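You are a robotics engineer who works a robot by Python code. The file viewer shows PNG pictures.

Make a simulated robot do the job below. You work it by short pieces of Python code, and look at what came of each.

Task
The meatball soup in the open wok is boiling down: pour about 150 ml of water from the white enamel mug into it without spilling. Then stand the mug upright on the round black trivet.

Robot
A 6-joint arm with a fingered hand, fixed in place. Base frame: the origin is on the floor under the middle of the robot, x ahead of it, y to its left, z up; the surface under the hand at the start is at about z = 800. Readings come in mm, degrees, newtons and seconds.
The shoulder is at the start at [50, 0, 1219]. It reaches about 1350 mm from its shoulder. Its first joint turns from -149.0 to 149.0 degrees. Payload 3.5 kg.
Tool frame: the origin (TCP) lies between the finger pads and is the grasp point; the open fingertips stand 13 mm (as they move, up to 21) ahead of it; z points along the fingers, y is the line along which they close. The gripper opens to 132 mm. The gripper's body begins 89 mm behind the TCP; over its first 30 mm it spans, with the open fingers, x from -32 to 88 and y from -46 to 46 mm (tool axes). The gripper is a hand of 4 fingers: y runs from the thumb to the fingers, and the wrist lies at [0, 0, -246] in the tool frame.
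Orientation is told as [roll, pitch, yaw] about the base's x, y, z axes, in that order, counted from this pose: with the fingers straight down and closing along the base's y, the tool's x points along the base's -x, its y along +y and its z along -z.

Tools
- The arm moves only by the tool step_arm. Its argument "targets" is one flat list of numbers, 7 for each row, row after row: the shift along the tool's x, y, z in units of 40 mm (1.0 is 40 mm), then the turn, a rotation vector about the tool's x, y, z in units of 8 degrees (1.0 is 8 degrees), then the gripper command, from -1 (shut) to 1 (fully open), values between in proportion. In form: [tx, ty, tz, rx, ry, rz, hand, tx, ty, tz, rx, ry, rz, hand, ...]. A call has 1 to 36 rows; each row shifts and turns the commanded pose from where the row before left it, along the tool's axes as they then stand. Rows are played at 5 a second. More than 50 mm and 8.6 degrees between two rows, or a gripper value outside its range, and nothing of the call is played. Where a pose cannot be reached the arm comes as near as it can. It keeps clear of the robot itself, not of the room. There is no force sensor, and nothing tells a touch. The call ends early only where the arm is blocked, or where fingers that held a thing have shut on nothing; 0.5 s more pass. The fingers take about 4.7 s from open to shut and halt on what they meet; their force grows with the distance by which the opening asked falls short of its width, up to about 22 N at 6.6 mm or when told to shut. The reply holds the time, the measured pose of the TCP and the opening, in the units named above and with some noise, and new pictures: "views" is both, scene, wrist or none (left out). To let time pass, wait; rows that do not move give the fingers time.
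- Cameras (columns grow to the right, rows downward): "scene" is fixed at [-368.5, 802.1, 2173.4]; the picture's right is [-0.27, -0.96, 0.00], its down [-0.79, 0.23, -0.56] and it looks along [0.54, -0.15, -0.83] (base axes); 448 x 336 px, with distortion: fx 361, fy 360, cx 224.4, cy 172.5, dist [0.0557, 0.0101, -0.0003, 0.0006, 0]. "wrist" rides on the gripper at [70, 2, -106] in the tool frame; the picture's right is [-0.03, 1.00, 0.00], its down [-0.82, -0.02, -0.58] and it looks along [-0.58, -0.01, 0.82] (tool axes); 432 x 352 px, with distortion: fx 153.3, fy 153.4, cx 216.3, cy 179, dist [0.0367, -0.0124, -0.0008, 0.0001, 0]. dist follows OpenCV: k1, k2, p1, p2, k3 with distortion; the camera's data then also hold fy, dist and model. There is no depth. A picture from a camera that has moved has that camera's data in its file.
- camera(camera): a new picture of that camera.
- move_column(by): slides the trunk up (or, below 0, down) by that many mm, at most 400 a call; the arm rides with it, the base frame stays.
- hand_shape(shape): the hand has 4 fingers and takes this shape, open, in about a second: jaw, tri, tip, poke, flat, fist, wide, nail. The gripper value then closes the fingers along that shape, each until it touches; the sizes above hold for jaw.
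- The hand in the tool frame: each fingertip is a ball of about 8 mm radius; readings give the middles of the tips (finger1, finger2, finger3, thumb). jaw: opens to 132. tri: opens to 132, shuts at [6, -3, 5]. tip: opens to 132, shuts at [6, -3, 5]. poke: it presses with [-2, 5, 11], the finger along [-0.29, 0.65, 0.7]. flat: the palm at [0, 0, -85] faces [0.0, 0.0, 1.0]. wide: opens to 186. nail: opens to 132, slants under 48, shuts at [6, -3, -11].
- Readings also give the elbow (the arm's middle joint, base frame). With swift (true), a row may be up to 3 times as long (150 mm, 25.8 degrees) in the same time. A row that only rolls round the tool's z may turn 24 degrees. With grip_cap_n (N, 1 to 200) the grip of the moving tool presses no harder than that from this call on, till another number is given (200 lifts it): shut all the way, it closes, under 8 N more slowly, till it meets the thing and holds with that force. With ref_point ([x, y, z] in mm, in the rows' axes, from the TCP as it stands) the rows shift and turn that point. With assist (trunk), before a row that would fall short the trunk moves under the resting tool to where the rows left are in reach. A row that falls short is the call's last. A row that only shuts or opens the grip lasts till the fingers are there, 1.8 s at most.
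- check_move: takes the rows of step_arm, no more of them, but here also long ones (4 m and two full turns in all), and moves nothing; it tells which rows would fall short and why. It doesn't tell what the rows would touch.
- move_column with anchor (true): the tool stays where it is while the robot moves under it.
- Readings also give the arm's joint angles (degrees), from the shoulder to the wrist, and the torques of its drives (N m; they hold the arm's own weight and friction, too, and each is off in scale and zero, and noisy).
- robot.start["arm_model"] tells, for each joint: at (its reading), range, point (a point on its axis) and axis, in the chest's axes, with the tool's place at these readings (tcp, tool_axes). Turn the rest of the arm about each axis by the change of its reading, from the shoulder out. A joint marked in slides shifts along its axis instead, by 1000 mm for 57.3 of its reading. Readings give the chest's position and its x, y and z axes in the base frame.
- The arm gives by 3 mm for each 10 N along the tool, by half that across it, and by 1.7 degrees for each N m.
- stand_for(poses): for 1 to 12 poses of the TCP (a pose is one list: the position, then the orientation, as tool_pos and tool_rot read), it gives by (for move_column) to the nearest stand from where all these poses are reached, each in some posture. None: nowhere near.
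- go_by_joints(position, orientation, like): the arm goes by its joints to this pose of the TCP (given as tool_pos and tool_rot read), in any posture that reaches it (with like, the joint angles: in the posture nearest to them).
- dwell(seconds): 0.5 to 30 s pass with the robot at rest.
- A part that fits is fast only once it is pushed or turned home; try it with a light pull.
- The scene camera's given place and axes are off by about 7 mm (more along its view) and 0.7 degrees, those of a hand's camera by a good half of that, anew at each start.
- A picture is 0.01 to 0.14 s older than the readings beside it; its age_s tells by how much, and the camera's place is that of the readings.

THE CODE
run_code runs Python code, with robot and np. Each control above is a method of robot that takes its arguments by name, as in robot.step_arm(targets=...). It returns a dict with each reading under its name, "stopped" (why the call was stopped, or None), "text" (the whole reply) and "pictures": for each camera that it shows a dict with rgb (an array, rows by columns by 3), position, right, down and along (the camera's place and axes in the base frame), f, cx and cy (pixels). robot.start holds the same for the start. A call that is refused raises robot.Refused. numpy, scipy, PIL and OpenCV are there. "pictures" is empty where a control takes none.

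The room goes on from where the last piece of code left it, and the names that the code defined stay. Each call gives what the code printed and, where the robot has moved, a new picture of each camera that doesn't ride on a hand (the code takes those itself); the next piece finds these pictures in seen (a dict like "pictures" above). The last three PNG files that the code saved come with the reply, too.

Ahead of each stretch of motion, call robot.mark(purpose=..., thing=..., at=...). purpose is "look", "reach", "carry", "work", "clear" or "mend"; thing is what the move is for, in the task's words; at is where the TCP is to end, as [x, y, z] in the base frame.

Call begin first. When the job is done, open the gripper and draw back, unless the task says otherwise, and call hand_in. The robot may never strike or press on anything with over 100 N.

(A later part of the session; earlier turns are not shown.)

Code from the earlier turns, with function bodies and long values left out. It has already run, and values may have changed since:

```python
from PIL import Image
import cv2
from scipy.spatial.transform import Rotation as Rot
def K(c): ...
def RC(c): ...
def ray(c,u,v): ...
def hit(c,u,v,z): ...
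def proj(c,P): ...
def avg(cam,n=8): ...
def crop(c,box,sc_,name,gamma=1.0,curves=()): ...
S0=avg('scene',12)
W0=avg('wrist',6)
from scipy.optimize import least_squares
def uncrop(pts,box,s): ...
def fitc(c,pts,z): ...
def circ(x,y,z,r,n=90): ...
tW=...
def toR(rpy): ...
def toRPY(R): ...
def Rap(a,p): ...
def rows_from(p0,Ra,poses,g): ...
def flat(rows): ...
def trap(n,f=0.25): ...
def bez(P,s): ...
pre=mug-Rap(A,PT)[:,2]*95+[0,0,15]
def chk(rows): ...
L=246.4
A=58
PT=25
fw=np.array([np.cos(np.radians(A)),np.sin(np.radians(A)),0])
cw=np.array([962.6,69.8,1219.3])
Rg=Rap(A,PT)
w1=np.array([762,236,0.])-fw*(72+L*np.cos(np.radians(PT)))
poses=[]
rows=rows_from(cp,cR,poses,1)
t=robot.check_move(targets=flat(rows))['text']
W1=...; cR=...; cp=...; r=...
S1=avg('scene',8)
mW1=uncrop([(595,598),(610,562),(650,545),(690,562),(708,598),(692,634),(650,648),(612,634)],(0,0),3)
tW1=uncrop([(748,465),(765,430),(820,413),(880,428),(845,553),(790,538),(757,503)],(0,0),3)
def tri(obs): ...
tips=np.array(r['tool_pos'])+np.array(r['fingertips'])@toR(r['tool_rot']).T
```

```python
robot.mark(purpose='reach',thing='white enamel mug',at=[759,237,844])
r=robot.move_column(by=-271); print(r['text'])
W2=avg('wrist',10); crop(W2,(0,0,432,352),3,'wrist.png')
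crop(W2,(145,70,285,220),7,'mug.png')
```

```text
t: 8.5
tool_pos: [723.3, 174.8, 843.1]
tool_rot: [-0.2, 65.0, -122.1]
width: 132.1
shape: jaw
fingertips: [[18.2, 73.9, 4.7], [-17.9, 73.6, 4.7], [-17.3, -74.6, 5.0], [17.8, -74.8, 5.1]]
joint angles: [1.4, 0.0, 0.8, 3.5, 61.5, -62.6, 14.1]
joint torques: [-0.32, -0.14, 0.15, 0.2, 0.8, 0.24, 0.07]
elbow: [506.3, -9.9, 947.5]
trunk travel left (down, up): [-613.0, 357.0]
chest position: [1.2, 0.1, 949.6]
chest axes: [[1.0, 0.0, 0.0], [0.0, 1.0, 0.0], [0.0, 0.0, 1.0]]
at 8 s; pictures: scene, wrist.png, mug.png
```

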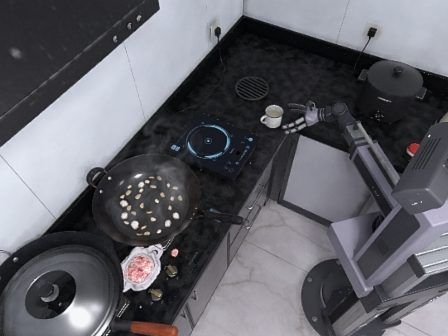

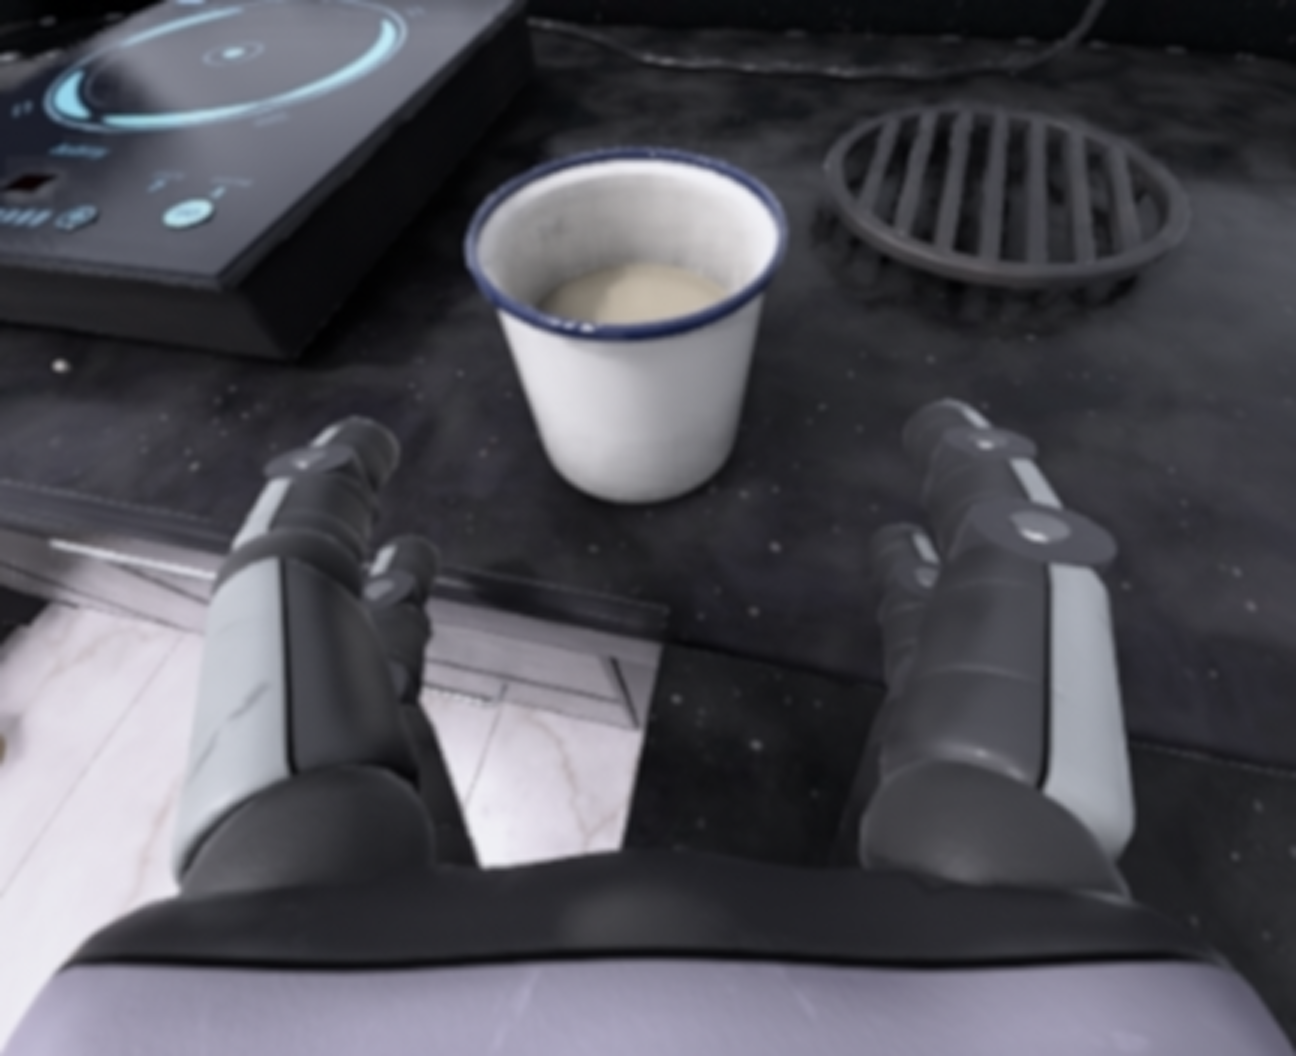

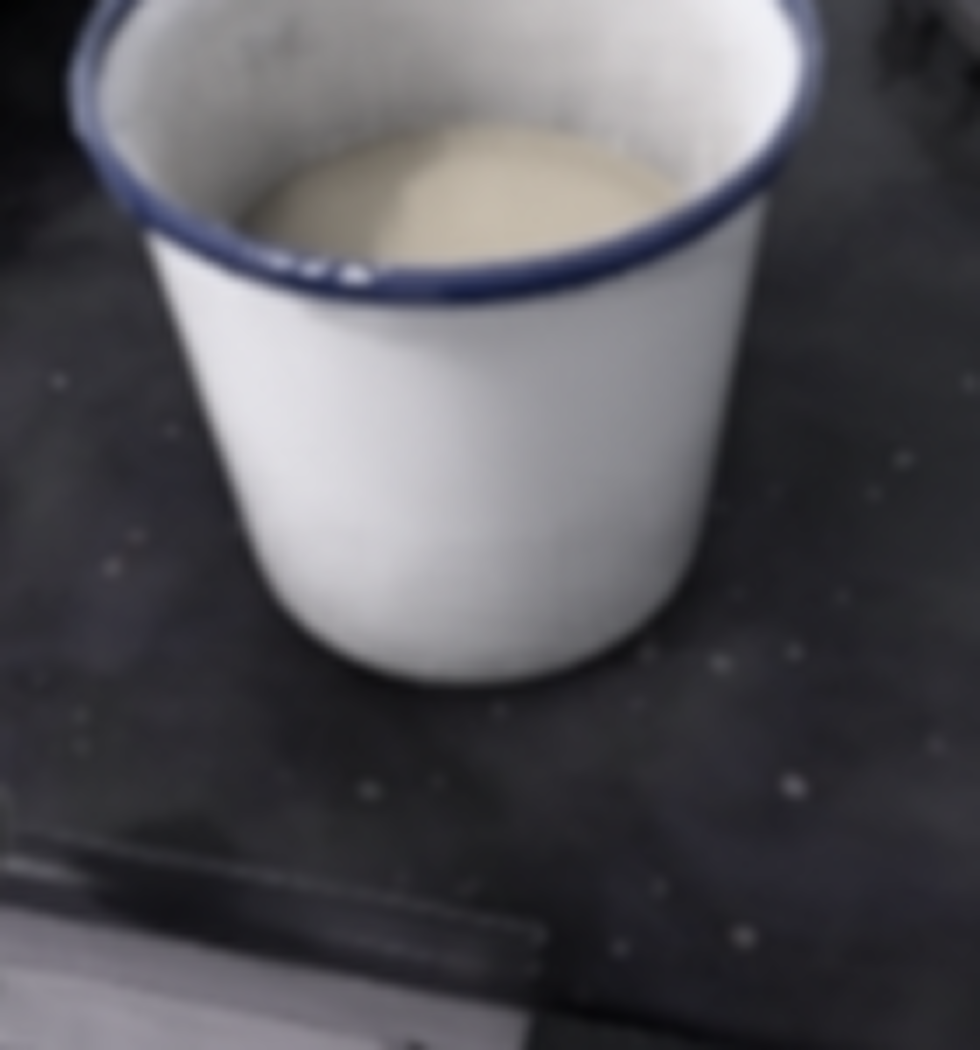

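```python
crop(W2,(148,40,272,176),8,'mug.png')
mW2=uncrop([(464,250),(480,208),(530,171),(580,153),(640,147),(700,154),(755,178),(783,212),(790,240),(775,278),(730,313),(680,333),(615,341),(550,331),(497,305),(472,275)],(0,0),3)
for z in (875,880,883,886,890): print('mug',z,fitc(W1,mW1,z),fitc(W2,mW2,z))
tW2=uncrop([(824,170),(850,133),(900,112),(965,104),(1040,112),(1110,135),(1170,175),(1191,215),(1160,255),(1100,275),(1020,280),(940,265),(870,235),(835,200)],(0,0),3)
for z in (810,815,820,825): print(z,fitc(W1,tW1,z),fitc(W0,tW,z),fitc(W2,tW2,z))
print('corner',tri([(W1,uncrop((662,735),(0,0),3)),(W2,uncrop((668,607),(0,0),3))]))
print('cook',tri([(W1,uncrop((431,393),(0,0),3)),(W2,uncrop((233,53),(0,0),3))]))
print('btn',tri([(W1,uncrop((455,538),(0,0),3)),(W2,uncrop((189,214),(0,0),3))]))
tips=np.array(r['tool_pos'])+np.array(r['fingertips'])@toR(r['tool_rot']).T
crop(W2,(80,120,380,220),4,'hand.png',0.7,[tips]+[t+8*circ(0,0,0,1,20)@RC(W2) for t in tips])
```

```text
mug 875 (array([762.8, 244.3,  45.2]), np.float64(0.81)) (array([766.3, 254.5,  51.3]), np.float64(1.17))
mug 880 (array([761.8, 242.5,  44.6]), np.float64(0.8)) (array([761.4, 245.8,  48.1]), np.float64(1.09))
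mug 883 (array([761.1, 241.4,  44.2]), np.float64(0.79)) (array([758.5, 240.6,  46.1]), np.float64(1.05))
mug 886 (array([760.5, 240.3,  43.8]), np.float64(0.79)) (array([755.5, 235.3,  44.1]), np.float64(1.0))
mug 890 (array([759.7, 238.8,  43.3]), np.float64(0.78)) (array([751.6, 228.4,  41.5]), np.float64(0.94))
810 (array([1019.9,  274.6,   95.2]), np.float64(1.14)) (array([1005.5,  272. ,   93.8]), np.float64(0.7)) (array([1036.4,  283.1,  101. ]), np.float64(2.23))
815 (array([1015.9,  272.7,   94. ]), np.float64(1.13)) (array([1003.4,  268.3,   92.1]), np.float64(0.68)) (array([1024.3,  277.3,   97.5]), np.float64(2.15))
820 (array([1011.9,  270.8,   92.9]), np.float64(1.11)) (array([1001.3,  264.6,   90.4]), np.float64(0.67)) (array([1012.2,  271.6,   93.9]), np.float64(2.08))
825 (array([1007.9,  268.9,   91.7]), np.float64(1.1)) (array([999.2, 260.8,  88.6]), np.float64(0.66)) (array([1000.1,  265.8,   90.4]), np.float64(2.0))
corner (array([715.1, 155.1, 837.1]), [array([ 0.2, -0. ]), array([-0.6, -0. ])])
cook (array([690.3, 591.6, 855.7]), [array([-0.4,  0.2]), array([ 0.9, -0.2])])
btn (array([644.2, 397.1, 856. ]), [array([-0.5,  0.3]), array([ 1.3, -0.5])])
at 8 s; pictures: mug.png, hand.png
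```

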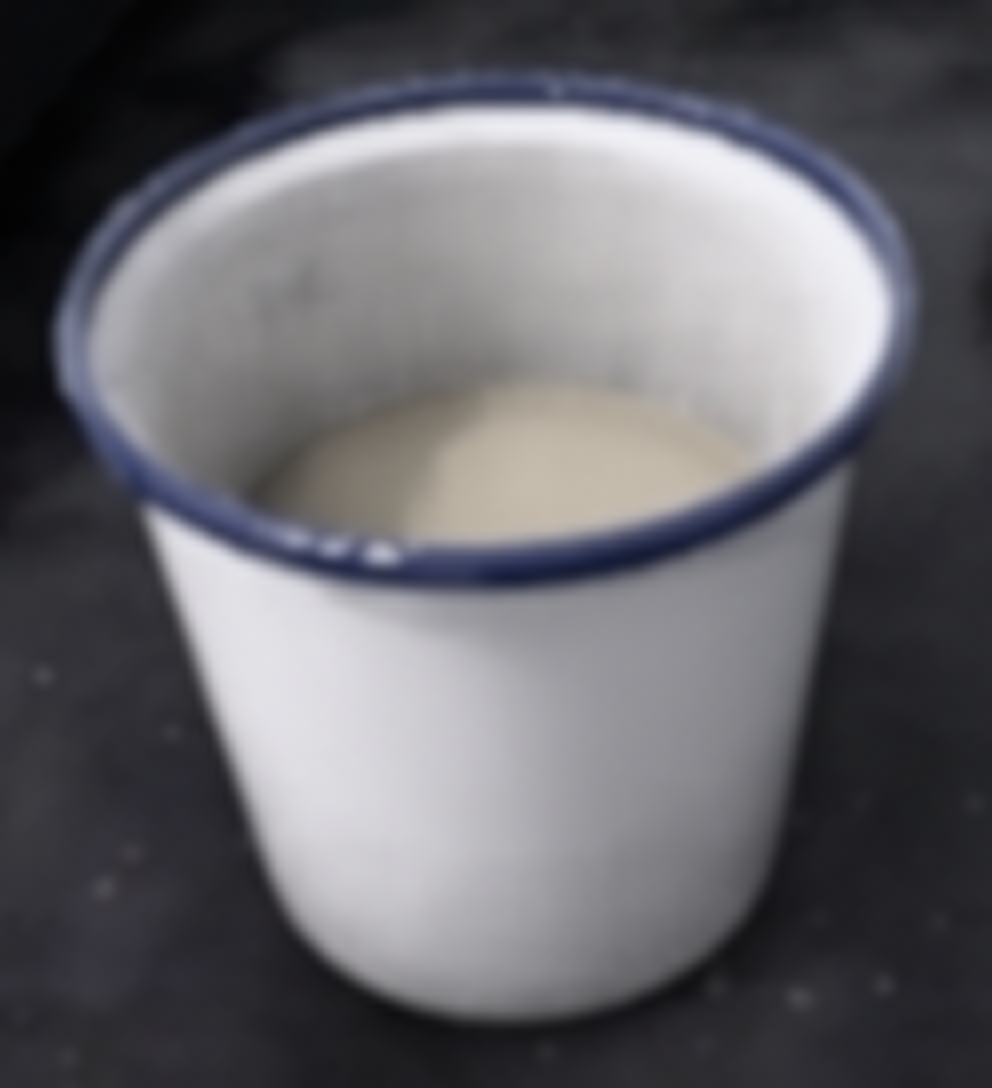

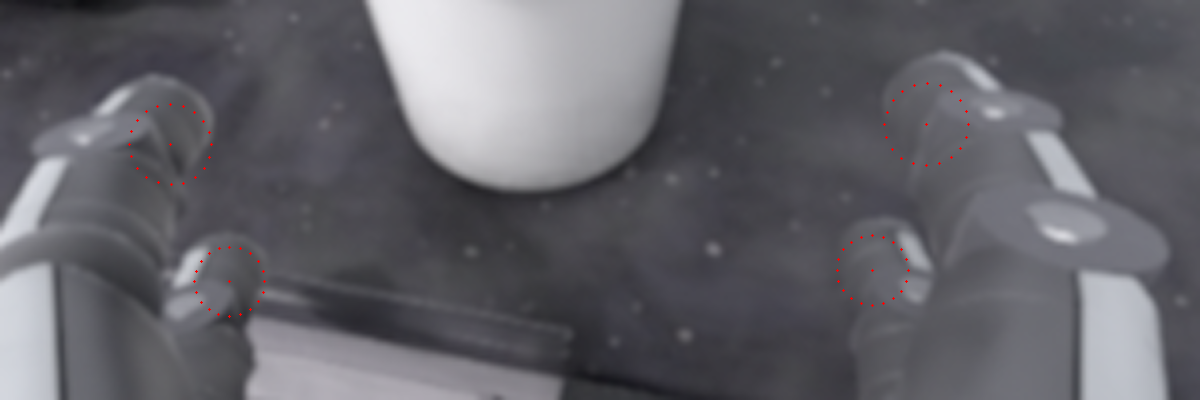

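```python
tq_empty=[r['joint torques']]
cp=cp+[0,0,-271]
g=np.array([759.3,240.0,cp[2]])
us=trap(7,0.35)
poses=[(cp+(g-cp)*u,cR) for u in us]+[(g,cR)]*2
grip=list(1-0.35*us)+[-1,-1]
rows=rows_from(cp,cR,poses,grip)
chk(rows)
robot.mark(purpose='reach',thing='white enamel mug',at=[float(x) for x in g])
r=robot.step_arm(targets=flat(rows),views='none'); print(r['text']); cp=g
W3=avg('wrist',10); crop(W3,(0,0,432,352),3,'wrist.png')
```

```text
rows 9 max mm 15.3 max deg 0.0
every row is in reach

t: 12.4
tool_pos: [759.8, 240.8, 844.0]
tool_rot: [-0.1, 64.8, -122.1]
width: 71.1
shape: jaw
fingertips: [[17.9, 42.5, 4.6], [-18.6, 43.4, 4.7], [-18.0, -45.8, 5.4], [18.0, -44.0, 5.1]]
joint angles: [-5.0, 0.0, 1.9, 4.6, 59.4, -57.0, 17.9]
joint torques: [0.82, -0.15, -0.78, -0.51, 0.43, 0.27, 0.05]
elbow: [542.3, 40.6, 947.0]
joints allow a turn about the tool's z of: [150.0, -190.0]
trunk travel left (down, up): [-613.0, 357.0]
chest position: [1.1, 0.2, 949.6]
chest axes: [[1.0, 0.0, 0.0001], [0.0, 1.0, -0.0001], [-0.0001, 0.0001, 1.0]]
at 12 s; pictures: scene, wrist.png
```

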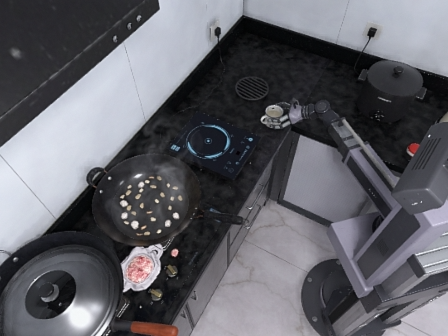

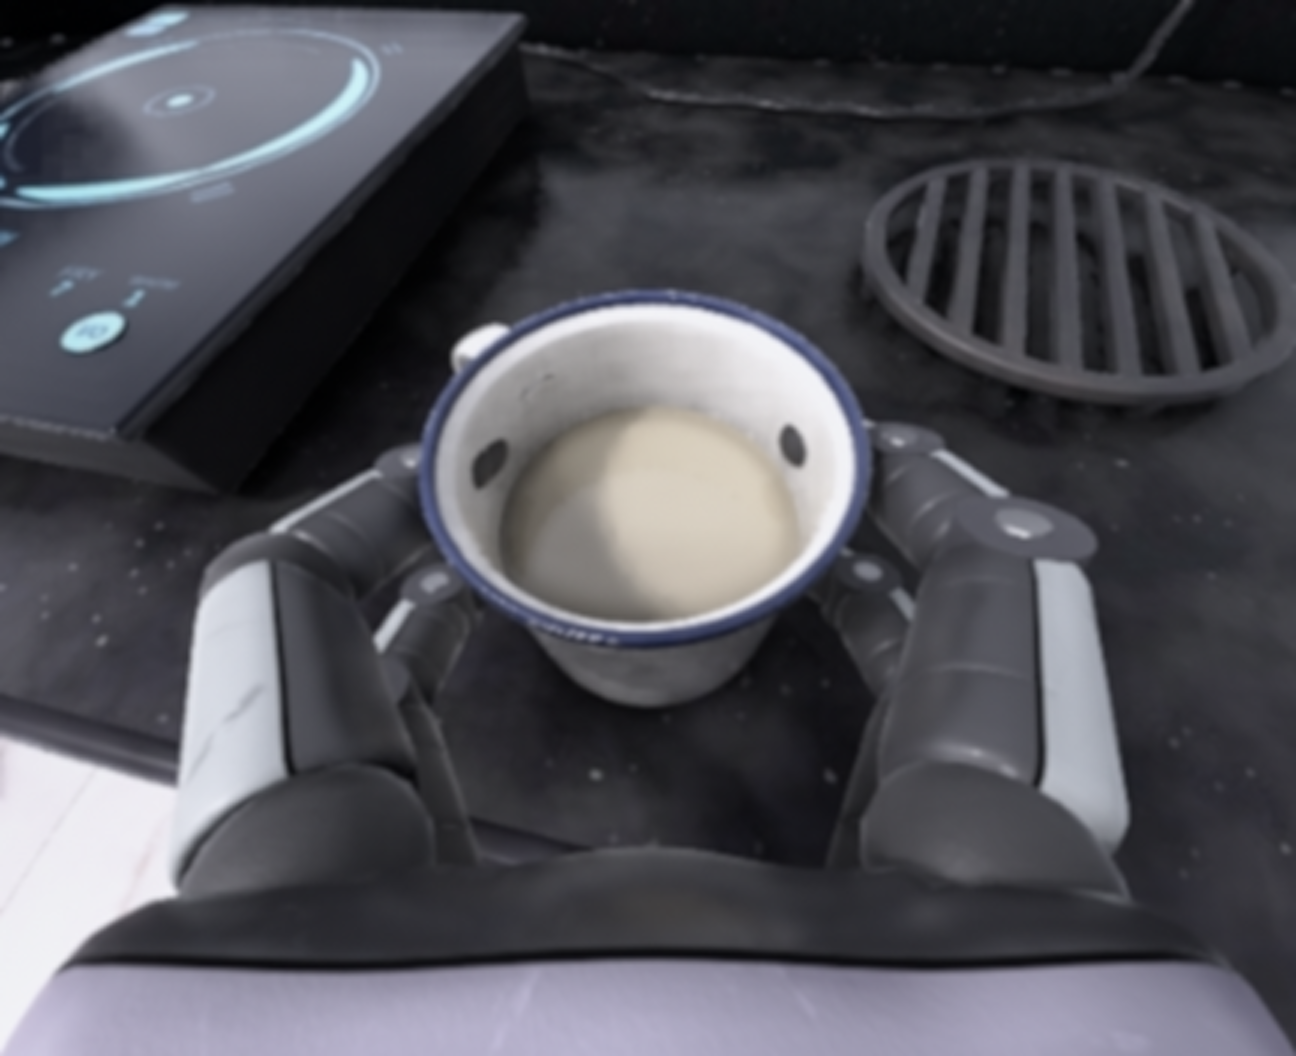

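```python
W3=avg('wrist',30)
crop(W3,(132,88,298,244),7,'mug.png')
im=W3['rgb'][88:244,132:298]
gch=im.mean(2); e=np.clip((gch-120)/100,0,1)*255
ch=(im[...,0]-im[...,2])/(im.sum(2)/3+1); e2=np.clip((ch+0.05)/0.3,0,1)*255
Image.fromarray(cv2.resize(e.astype(np.uint8),None,fx=7,fy=7,interpolation=cv2.INTER_CUBIC)).save('e1.png')
Image.fromarray(cv2.resize(e2.astype(np.uint8),None,fx=7,fy=7,interpolation=cv2.INTER_CUBIC)).save('e2.png')
print(W3['position'],W2['position'],W1['position'])
```

```text
[726.  183.6 952. ] [689.6 118.  953.4] [ 690.2  117.4 1222.1]
at 12 s; pictures: mug.png, e1.png, e2.png
```

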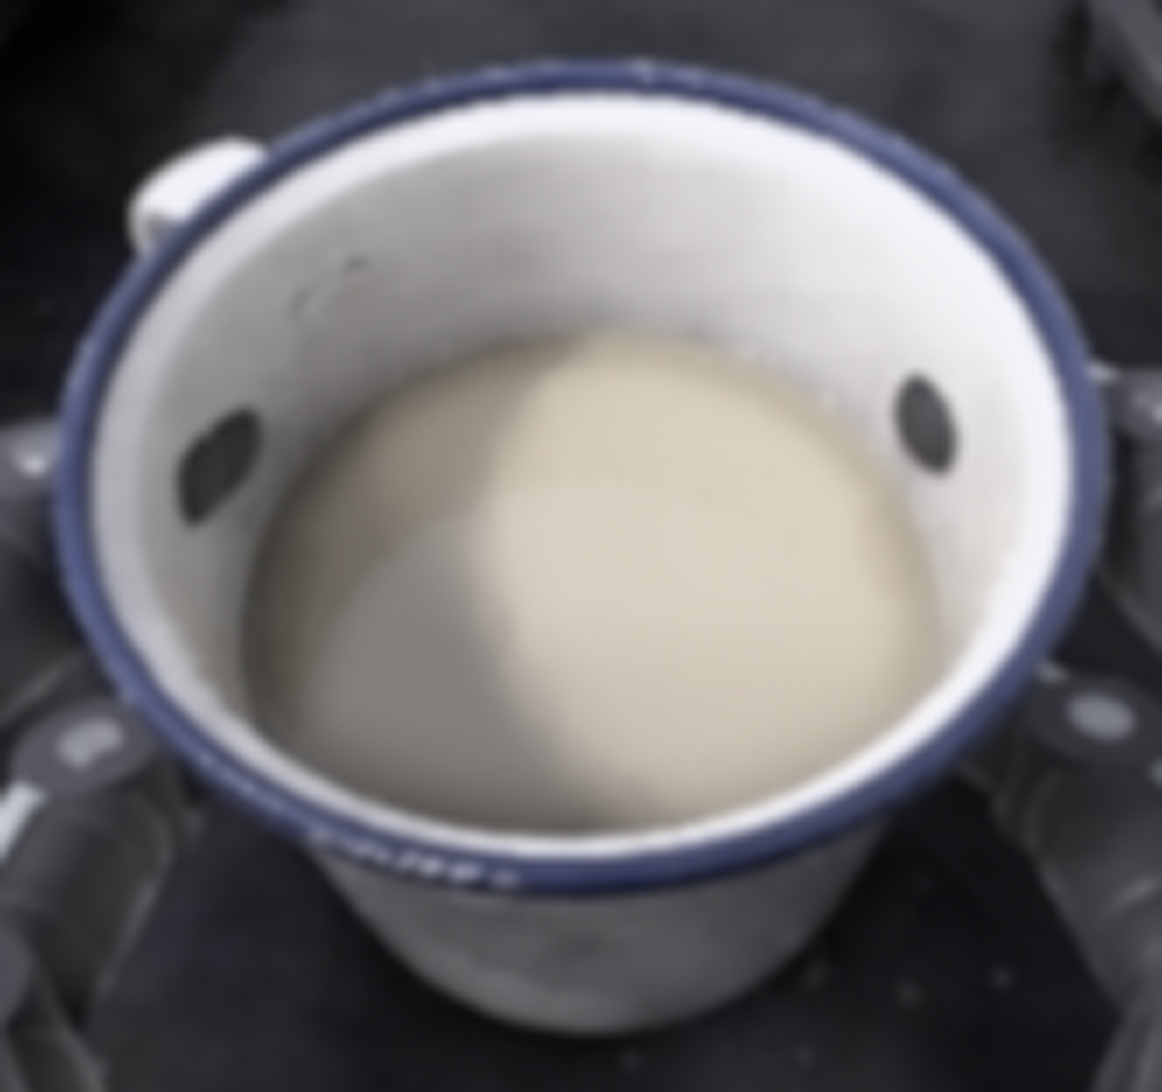

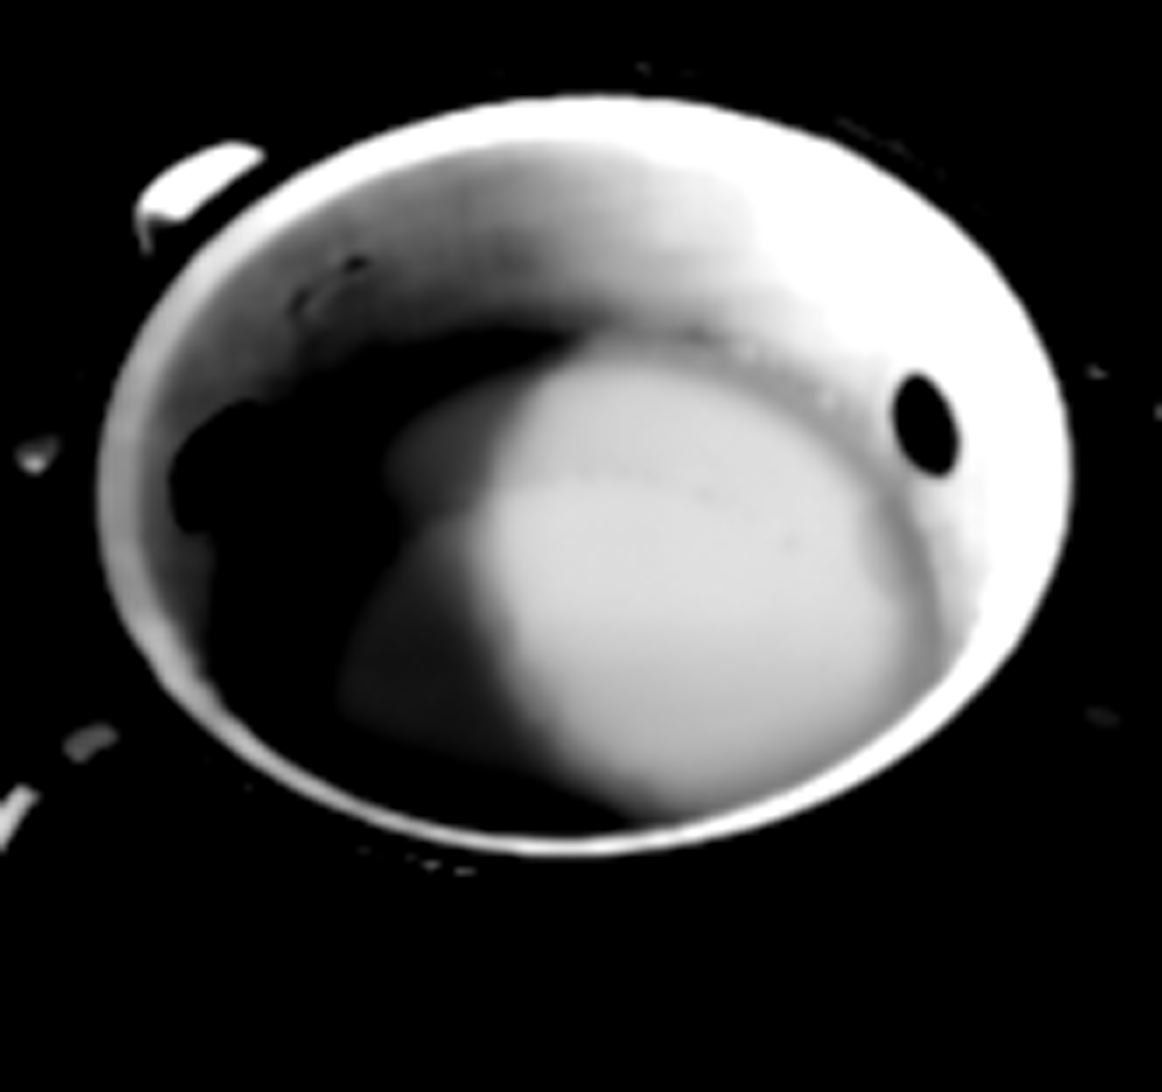

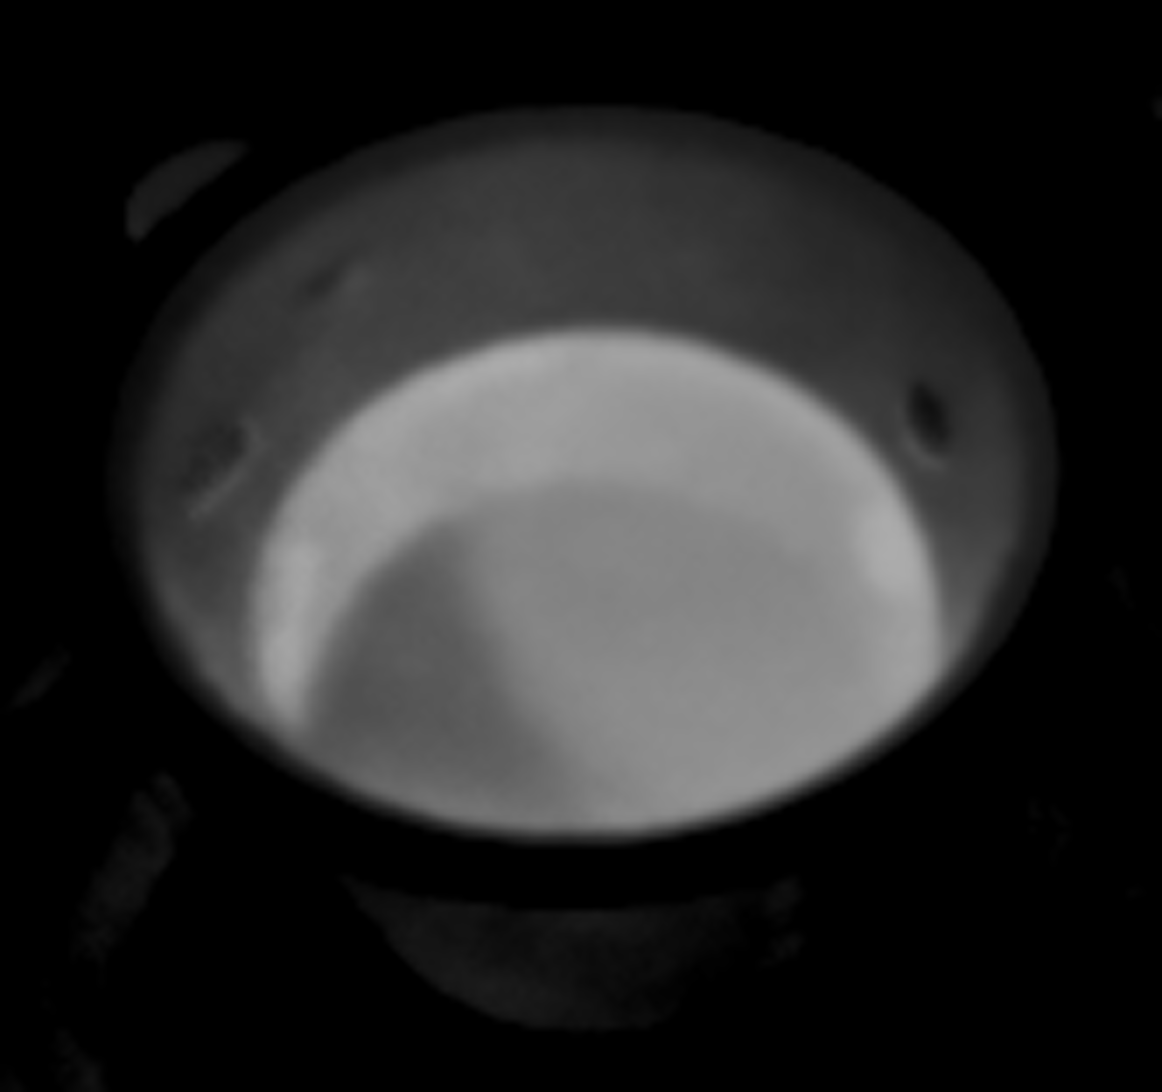

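```python
from scipy.ndimage import map_coordinates, gaussian_filter1d
def edge_refine(img,pts,ctr,w=2.5,sign=-1):
    out=[]
    for p in pts:
        d=p-ctr; d/=np.linalg.norm(d); t=np.arange(-w-2,w+2,0.1)
        v=map_coordinates(img,[p[1]+t*d[1],p[0]+t*d[0]],order=3); gr=sign*gaussian_filter1d(v,5,order=1)
        m=np.abs(t)<=w; out.append(p+d*t[m][np.argmax(gr[m])])
    return np.array(out)
def chroma(c):
    im=np.array(c['rgb'],float); return (im[...,0]-im[...,2])/(im.mean(2)+1)
def ell(pts,n=40):
    (x,y),(a,b),an=cv2.fitEllipse(np.array(pts,np.float32)); t=np.linspace(0,2*np.pi,n,endpoint=False); an=np.radians(an)
    return np.c_[a/2*np.cos(t),b/2*np.sin(t)]@np.array([[np.cos(an),np.sin(an)],[-np.sin(an),np.cos(an)]])+[x,y],np.array([x,y])
B3=(132,88)
e3,c3=ell(uncrop([(92,490),(150,310),(330,160),(600,94),(850,150),(1020,300),(1075,470),(1010,660),(820,800),(570,857),(320,805),(150,665)],B3,7))
rim3=edge_refine(W3['rgb'].mean(2),e3,c3)
wl3=edge_refine(chroma(W3),uncrop([(247,610),(270,520),(330,435),(420,370),(510,337),(600,326),(700,342),(790,385),(870,455),(920,540),(940,620)],B3,7),uncrop((593,640),B3,7))
bt3=uncrop([(303,700),(335,620),(390,560),(450,515),(520,490),(600,478),(690,492),(770,530)],B3,7)
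ob3=uncrop([(380,920),(440,990),(510,1025),(590,1037),(680,1020),(760,975),(820,910)],B3,7)
B2=(148,40)
rim2=edge_refine(W2['rgb'].mean(2),uncrop([(88,340),(120,260),(200,185),(330,128),(500,103),(660,115),(790,170),(870,240),(890,310),(865,380),(120,440)],B2,8),uncrop((490,330),B2,8))
wl2=edge_refine(chroma(W2),uncrop([(270,465),(330,425),(420,392),(520,378),(620,387),(700,420),(745,450)],B2,8),uncrop((520,700),B2,8))
ob2=uncrop([(300,940),(360,990),(430,1018),(520,1028),(620,1012),(700,970),(755,910)],B2,8)
for z in (880,882,884,886): print('rim',z,fitc(W3,rim3,z),fitc(W2,rim2,z))
for z in (840,844,848,852): print('wl',z,fitc(W3,wl3,z),fitc(W2,wl2,z))
for z in (800,804,808,812,816): print('bt',z,fitc(W3,bt3,z),'outer',fitc(W3,ob3,z),fitc(W2,ob2,z))
```

```text
rim 880 (array([758.6, 240.5,  42. ]), np.float64(0.14)) (array([760.2, 243.9,  42.8]), np.float64(0.2))
rim 882 (array([757.7, 238.9,  40.8]), np.float64(0.14)) (array([758.3, 240.5,  41.6]), np.float64(0.19))
rim 884 (array([756.8, 237.3,  39.6]), np.float64(0.13)) (array([756.4, 237. ,  40.4]), np.float64(0.19))
rim 886 (array([755.8, 235.7,  38.5]), np.float64(0.13)) (array([754.5, 233.6,  39.3]), np.float64(0.18))
wl 840 (array([762.3, 246. ,  41.8]), np.float64(0.2)) (array([766.5, 254.4,  42.2]), np.float64(0.2))
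wl 844 (array([761. , 243.8,  40.3]), np.float64(0.19)) (array([763.8, 249.6,  40.7]), np.float64(0.2))
wl 848 (array([759.7, 241.6,  38.8]), np.float64(0.18)) (array([761.1, 244.8,  39.2]), np.float64(0.19))
wl 852 (array([758.4, 239.3,  37.3]), np.float64(0.18)) (array([758.3, 240. ,  37.7]), np.float64(0.18))
bt 800 (array([762.1, 246.5,  46.2]), np.float64(0.24)) outer (array([756.9, 238.4,  37.9]), np.float64(0.25)) (array([760.8, 245.1,  42.9]), np.float64(0.07))
bt 804 (array([761.1, 244.8,  45. ]), np.float64(0.24)) outer (array([756.1, 236.9,  36.9]), np.float64(0.25)) (array([758.9, 241.8,  41.8]), np.float64(0.07))
bt 808 (array([760.2, 243.1,  43.8]), np.float64(0.23)) outer (array([755.2, 235.5,  35.9]), np.float64(0.24)) (array([757. , 238.5,  40.7]), np.float64(0.07))
bt 812 (array([759.2, 241.5,  42.6]), np.float64(0.22)) outer (array([754.4, 234. ,  34.9]), np.float64(0.23)) (array([755.2, 235.2,  39.6]), np.float64(0.07))
bt 816 (array([758.3, 239.8,  41.4]), np.float64(0.22)) outer (array([753.6, 232.6,  33.9]), np.float64(0.23)) (array([753.3, 231.8,  38.5]), np.float64(0.06))
at 12 s; pictures: none, as the robot has not moved
```

```python
def refr_hit(c,u,v,zw,z,n=1.333):
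    d=ray(c,u,v); P=hit(c,u,v,zw); h=d[:2]/n; dz=-np.sqrt(1-h@h); return P+np.r_[h,dz]*(z-zw)/dz
for z in (798,802,804,806,808,812):
    P=np.array([refr_hit(W3,u,v,853,z)[:2] for u,v in bt3]); print(z,np.linalg.norm(P-[757.7,238.7],axis=1).round(1))
# outer silhouette radius
def sil(c,pts,ctr):
    for u,v in pts:
        d=ray(c,u,v);o=np.array(c['position']);t=(np.array(ctr)-o[:2])@d[:2]/(d[:2]@d[:2]);P=o+t*d
        print('  z',P[2].round(1),'r',np.linalg.norm(P[:2]-ctr).round(1))
sil(W2,uncrop([(150,540),(200,690),(265,880),(852,490),(820,680),(778,860)],B2,8),[757.8,239.6])
# flare start
print(fitc(W3,uncrop([(140,490),(200,320),(350,195),(590,135),(830,190),(1030,470)],B3,7),878))
def vol(theta,rfun,H,lipr,head=0):
    zs=np.linspace(0,H,400); rr=rfun(zs); th=np.radians(theta)
    x0=lipr-((H-zs)*np.cos(th)+head)/np.sin(th)
    q=np.clip(x0/rr,-1,1); return np.trapezoid(rr**2*(np.arccos(q)-q*np.sqrt(1-q*q)),zs)/1000
H=79
for name,rf,lr in (('cyl',lambda z:37+0*z,37),('flare',lambda z:np.interp(z,[0,4,H-6,H],[34,37,37,41]),41)):
    zs=np.linspace(0,H-29.5,200);V0=np.trapezoid(np.pi*rf(zs)**2,zs)/1000
    print(name,V0.round(),[(t,round(V0-vol(t,rf,H,lr))) for t in (35,40,45,50,55,60,64,68,70,72,74,76,80)])
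```

```text
798 [42.2 42.6 42.1 42.6 42.3 42.6 42.4 42.2]
802 [41.2 41.2 40.3 40.6 40.2 40.6 40.5 40.4]
804 [40.7 40.5 39.5 39.7 39.2 39.5 39.5 39.6]
806 [40.2 39.8 38.7 38.7 38.2 38.5 38.5 38.7]
808 [39.7 39.1 37.8 37.8 37.1 37.4 37.5 37.8]
812 [38.7 37.8 36.2 35.9 35.1 35.3 35.5 36.1]
  z 865.8 r 41.4
  z 845.0 r 41.6
  z 808.8 r 41.6
  z 866.6 r 41.1
  z 840.8 r 41.9
  z 805.9 r 41.3
(array([758.5, 239.5,  38.8]), np.float64(0.13))
cyl 213.0 [(35, -15), (40, 7), (45, 32), (50, 62), (55, 91), (60, 118), (64, 137), (68, 154), (70, 162), (72, 169), (74, 176), (76, 183), (80, 195)]
flare 212.0 [(35, -4), (40, 21), (45, 49), (50, 80), (55, 109), (60, 135), (64, 153), (68, 169), (70, 177), (72, 183), (74, 189), (76, 195), (80, 204)]
at 12 s; pictures: none, as the robot has not moved
```

```python
r_grasp=r
robot.mark(purpose='carry',thing='white enamel mug',at=[373,845,1121])
r=robot.move_column(by=277); print(r['text']); cp=cp+[0,0,277]
W4=avg('wrist',16); crop(W4,(0,0,432,352),3,'wrist.png')
rim4=edge_refine(W4['rgb'].mean(2),rim3,c3); print('rim shift',np.abs(rim4-rim3).max(0),(rim4-rim3).mean(0))
wl4=edge_refine(chroma(W4),wl3,uncrop((593,640),B3,7)); print((wl4-wl3).round(1))
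wl1=edge_refine(chroma(W1),uncrop([(215,490),(250,380),(340,300),(490,260),(620,295),(720,380),(765,480)],(190,175),18),uncrop((490,520),(190,175),18),w=1.5)
for z in (845,850,855): print(fitc(W1,wl1,z))
```

```text
t: 15.9
tool_pos: [758.5, 241.1, 1122.2]
tool_rot: [-0.2, 64.9, -122.2]
width: 71.1
shape: jaw
fingertips: [[17.9, 42.5, 4.6], [-18.6, 43.4, 4.7], [-18.0, -45.8, 5.4], [18.0, -44.0, 5.1]]
joint angles: [-5.0, 0.0, 1.9, 4.6, 59.7, -57.0, 17.8]
joint torques: [-0.59, -0.16, -0.23, -0.23, 1.43, 0.63, 0.03]
elbow: [541.1, 42.8, 1225.8]
trunk travel left (down, up): [-890.0, 80.0]
chest position: [0.5, -0.6, 1225.0]
chest axes: [[1.0, 0.0, -0.0002], [0.0, 1.0, 0.0], [0.0002, 0.0, 1.0]]
rim shift [0.6626814  1.06140839] [0.03371135 0.29341171]
[[-0.6 -0.1]
 [-0.3 -0.1]
 [ 0.3  0.2]
 [ 0.4  0.7]
 [ 0.2  0.8]
 [-0.   0.9]
 [-0.3  0.8]
 [-0.5  0.6]
 [-0.5  0.3]
 [-0.1  0. ]
 [-0.1  0. ]]
(array([760.3, 242. ,  41.8]), np.float64(1.25))
(array([759.4, 240.4,  41.3]), np.float64(1.23))
(array([758.4, 238.7,  40.7]), np.float64(1.22))
at 16 s; pictures: scene, wrist.png
```

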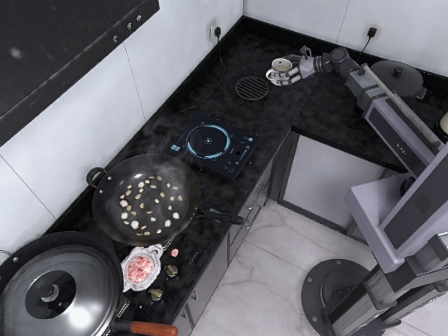

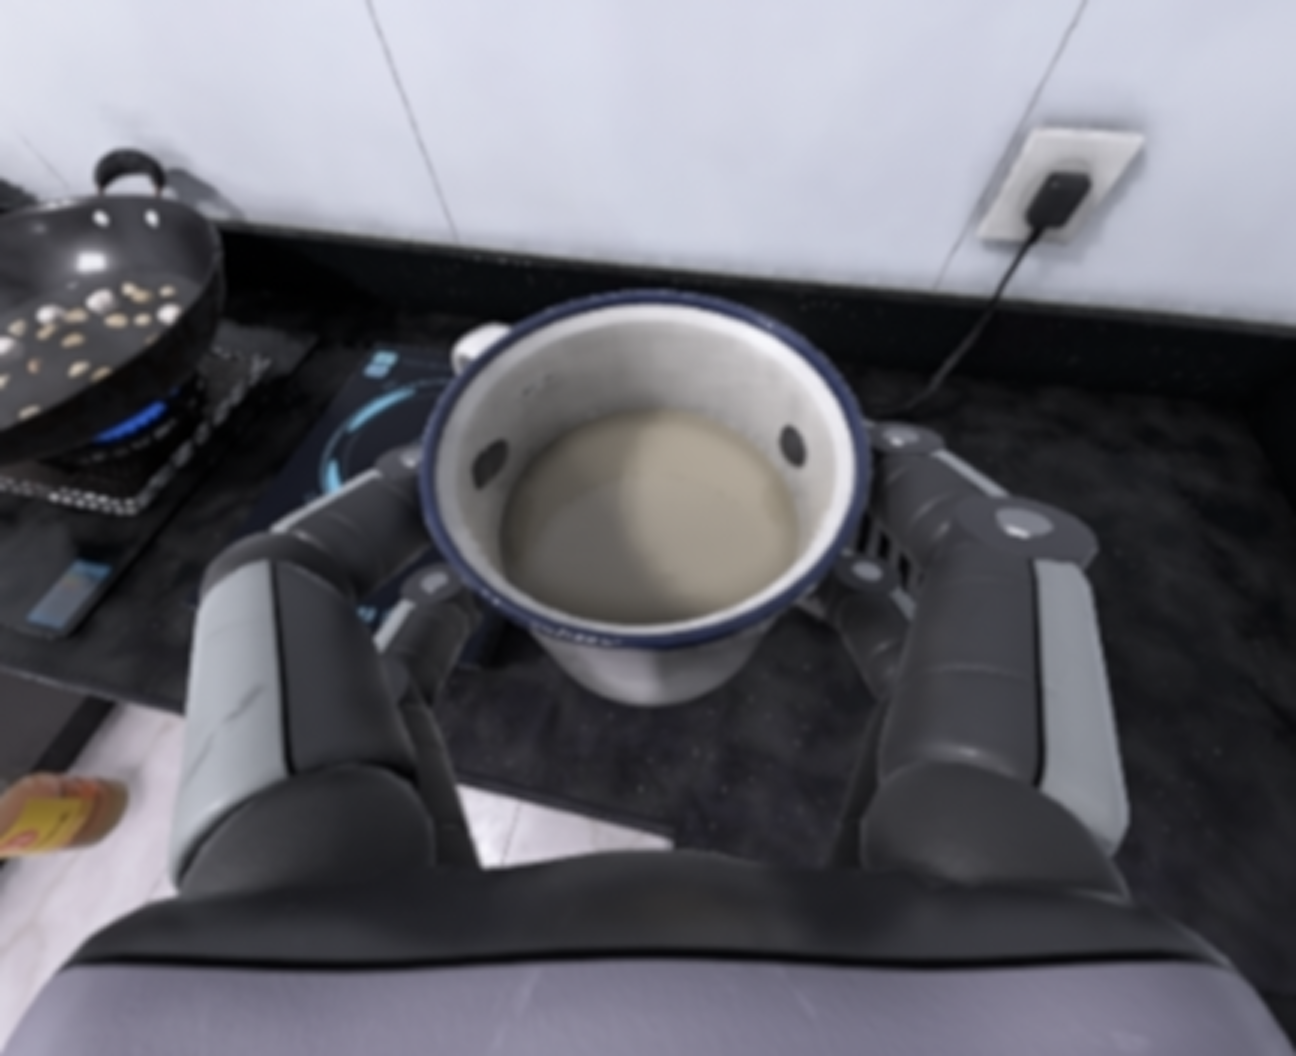

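```python
WZ=(cp-L*cR[:,2])[2]; print(WZ)
PSI=30;AP=90
rimc_t=Rg.T@(np.array([757.7,238.7,882.5])-[759.5,240.4,844.0])
dd=lambda a:np.array([np.cos(np.radians(a)),np.sin(np.radians(a)),0])
lip_t=rimc_t+Rg.T@dd(A-PSI)*43
LIP=np.array([397,880.])
def pourpose(th,lip=None):
    lip=LIP if lip is None else lip
    d=dd(AP-PSI); Q=Rot.from_rotvec(np.cross([0,0,1],d)*th,degrees=True).as_matrix()@Rap(AP,PT)
    p=np.r_[lip-(Q@lip_t)[:2],WZ+L*Q[2,2]]; return p,Q
p1,Q1=pourpose(0); print(p1)
poses=[(cp+(p1-cp)*u,Rap(A+(AP-A)*u,PT)) for u in trap(24,0.3)]
rows=rows_from(cp,cR,poses,-1)
chk(rows_from(cp,cR,poses+[pourpose(t) for t in range(7,78,7)],-1))
t=robot.check_move(targets=flat(rows))['text']
if t.startswith('every row'):
    robot.mark(purpose='carry',thing='white enamel mug',at=[float(x) for x in p1])
    r=robot.step_arm(targets=flat(rows),views='none'); print(r['text']); cp,cR=poses[-1]; print(cp,toRPY(cR))
    W5=avg('wrist',16); crop(W5,(0,0,432,352),3,'wrist.png',0.8)
    S5=avg('scene',4); crop(S5,(0,0,448,336),3,'scene.png',0.8)
```

```text
1225.3
[ 376.12562382  845.15644408 1121.16686031]
rows 24 max mm 40.7 max deg 1.8
rows 35 max mm 40.7 max deg 7.0
every row is in reach

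t: 21.0
tool_pos: [375.5, 846.2, 1121.8]
tool_rot: [0.1, 65.1, -89.8]
width: 70.8
shape: jaw
fingertips: [[17.9, 42.5, 4.6], [-18.6, 43.4, 4.7], [-18.7, -45.0, 4.7], [18.0, -44.0, 5.1]]
joint angles: [-62.3, 0.0, 5.3, 7.5, 45.1, -36.7, 38.6]
joint torques: [0.29, -0.16, 0.14, -0.05, 0.93, 1.01, -0.01]
elbow: [330.4, 532.6, 1226.0]
joints allow a turn about the tool's z of: [130.0, -210.0]
trunk travel left (down, up): [-890.0, 80.0]
chest position: [0.5, -0.3, 1224.8]
chest axes: [[1.0, 0.0, -0.0001], [0.0, 1.0, -0.0003], [0.0001, 0.0003, 1.0]]
[ 376.12562382  845.15644408 1121.16686031] [  0.  65. -90.]
at 21 s; pictures: scene, wrist.png, scene.png
```

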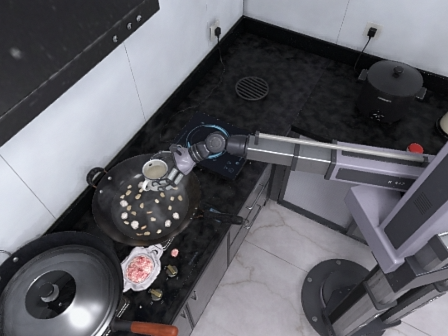

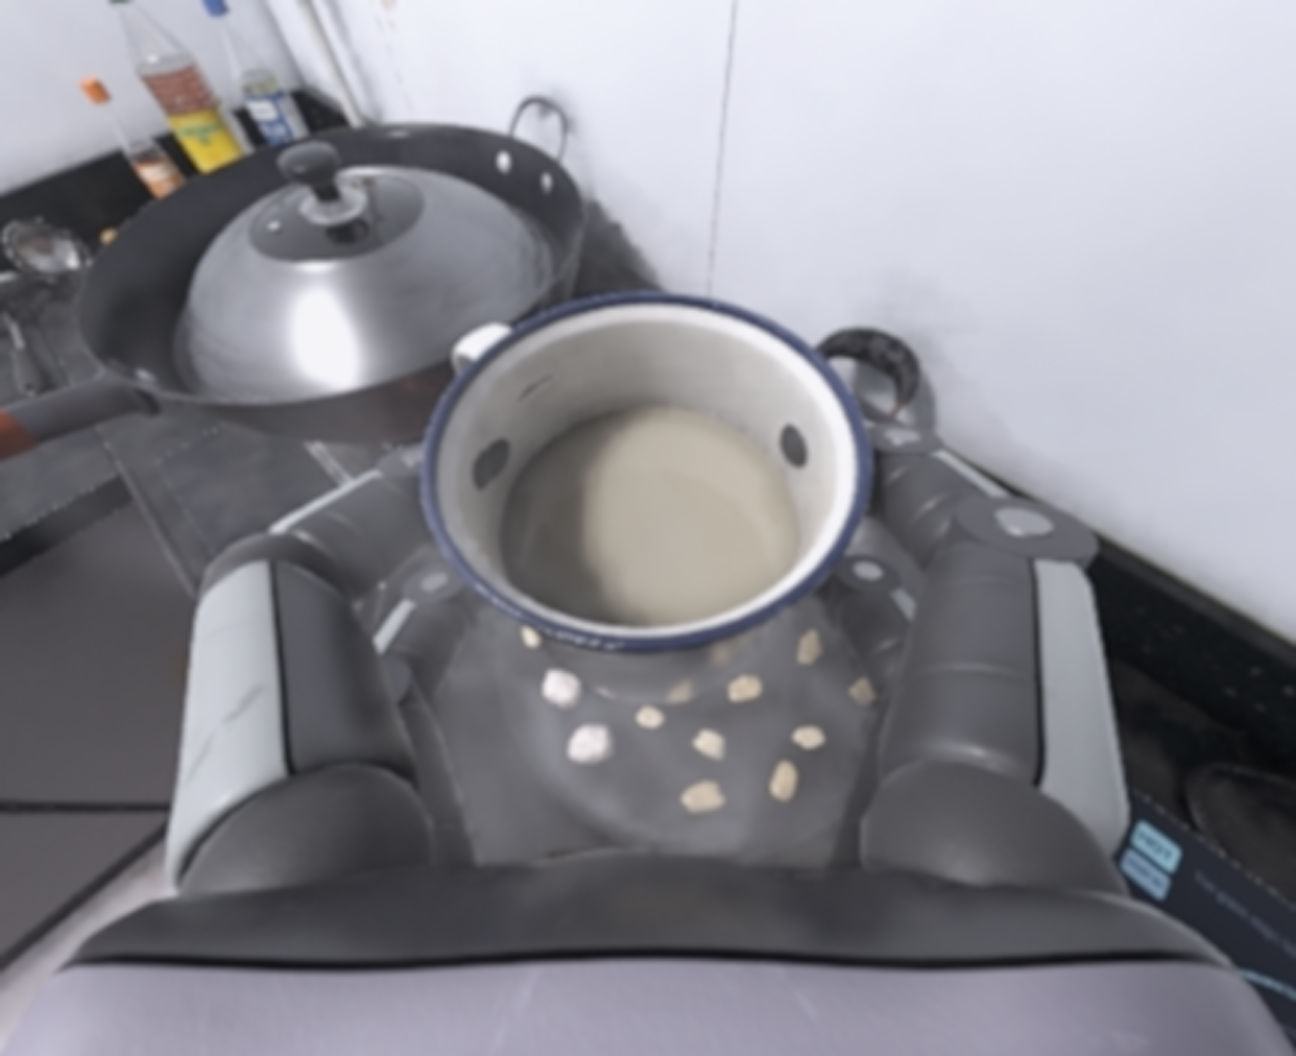

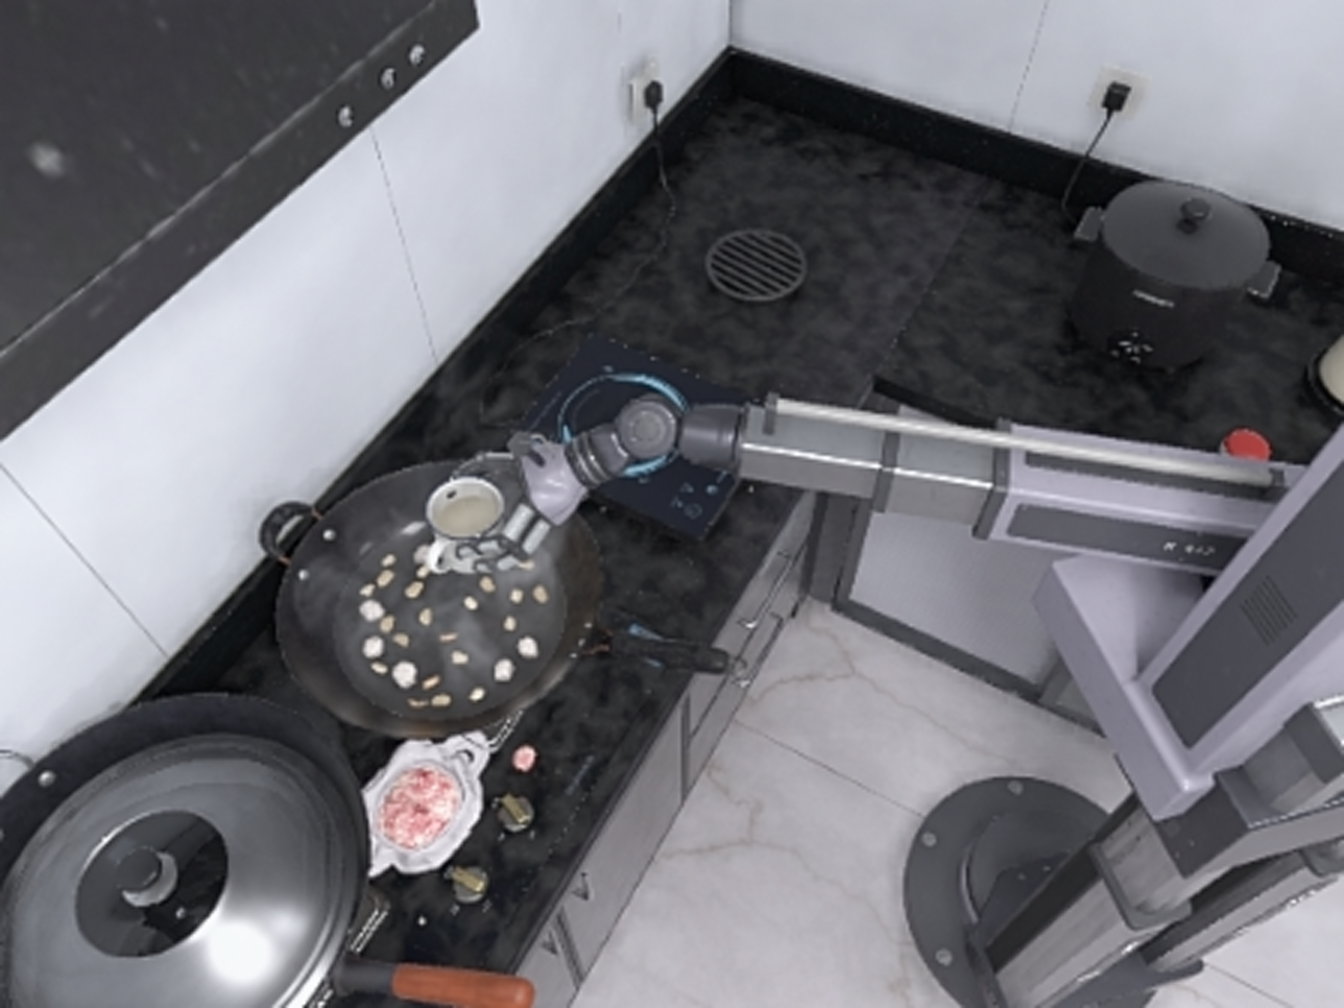

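```python
for a,b in (((561,687),(503,670)),((589,743),(528,646)),((703,796),(540,594)),((784,781),(526,565)),((744,688),(470,603)),((808,737),(505,556))):
    print(tri([(W5,uncrop(a,(0,0),3)),(S5,uncrop(b,(0,0),3)-[2,-1])]))
# camera in the tool frame
Rg_m=toR(r_grasp['tool_rot'])
CT=dict(W3); 
CT['position']=np.array([70.3,2,-106.3])
for k in('right','down','along'): CT[k]=Rg_m.T@W3[k]
print(Rg_m.T@(W3['position']-r_grasp['tool_pos']), toR(r['tool_rot']).T@(W5['position']-r['tool_pos']))
print(RC(W3)@Rg_m, RC(W5)@toR(r['tool_rot']))
# "hand-level" frame: x forward, y left, z up when the mug is upright, origin TCP
RH=Rap(0,PT); CH=dict(W3); CH['position']=RH@CT['position']
for k in('right','down','along'): CH[k]=RH@CT[k]
def rimpose(c,start,R_=40.5):
    pts=edge_refine(c['rgb'].mean(2),start,c3,w=3)
    D=np.array([ray(CH,*p) for p in pts]);o=CH['position']
    def f(q):
        n=np.array([np.tan(np.radians(q[3])),np.tan(np.radians(q[4])),1]);t=((q[:3]-o)@n)/(D@n)
        return np.linalg.norm(o+D*t[:,None]-q[:3],axis=1)-R_
    s_=least_squares(f,[0,0,38,0,0],loss='soft_l1',f_scale=0.2); return s_.x.round(2),np.std(s_.fun).round(2),pts
for c in (W3,W4,W5): print(rimpose(c,rim3)[:2])
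print(proj(S5,np.array(r['tool_pos'])+cR@rimc_t), uncrop((465,508),(0,0),3))
```

```text
(array([304.6, 852.1, 883.6]), [array([-0.1,  0.3]), array([-0.2,  0. ])])
(array([328.1, 813.8, 887.3]), [array([-0.1,  0.4]), array([-0.2,  0. ])])
(array([404.3, 782.1, 883.3]), [array([0. , 0.4]), array([-0.2,  0. ])])
(array([459.6, 791. , 877.2]), [array([0. , 0.2]), array([-0.1,  0. ])])
(array([453.2, 872.1, 816.8]), [array([ 0.8, -3.1]), array([1.9, 0.3])])
(array([478.3, 816.8, 883.7]), [array([-0. ,  0.4]), array([-0.2, -0. ])])
[  69.44248923    1.57813114 -106.08265736] [  70.80128681    2.05193505 -107.0661354 ]
[[-0.02493477  0.99965976  0.00139855]
 [-0.81559054 -0.01951029 -0.57812642]
 [-0.57801378 -0.01549006  0.81593807]] [[-0.0254534   0.9996672   0.00177478]
 [-0.81522747 -0.01972045 -0.57872052]
 [-0.57854831 -0.01609173  0.81541736]]
(array([-3.15,  0.42, 39.19, -0.5 ,  0.14]), np.float64(0.11))
(array([-3.47,  0.4 , 38.94, -1.01,  0.13]), np.float64(0.11))
(array([-3.71,  0.11, 38.87, -1.4 ,  0.11]), np.float64(0.11))
[[152.75623129 169.43501721]] [154.66666667 169.        ]
at 21 s; pictures: none, as the robot has not moved
```

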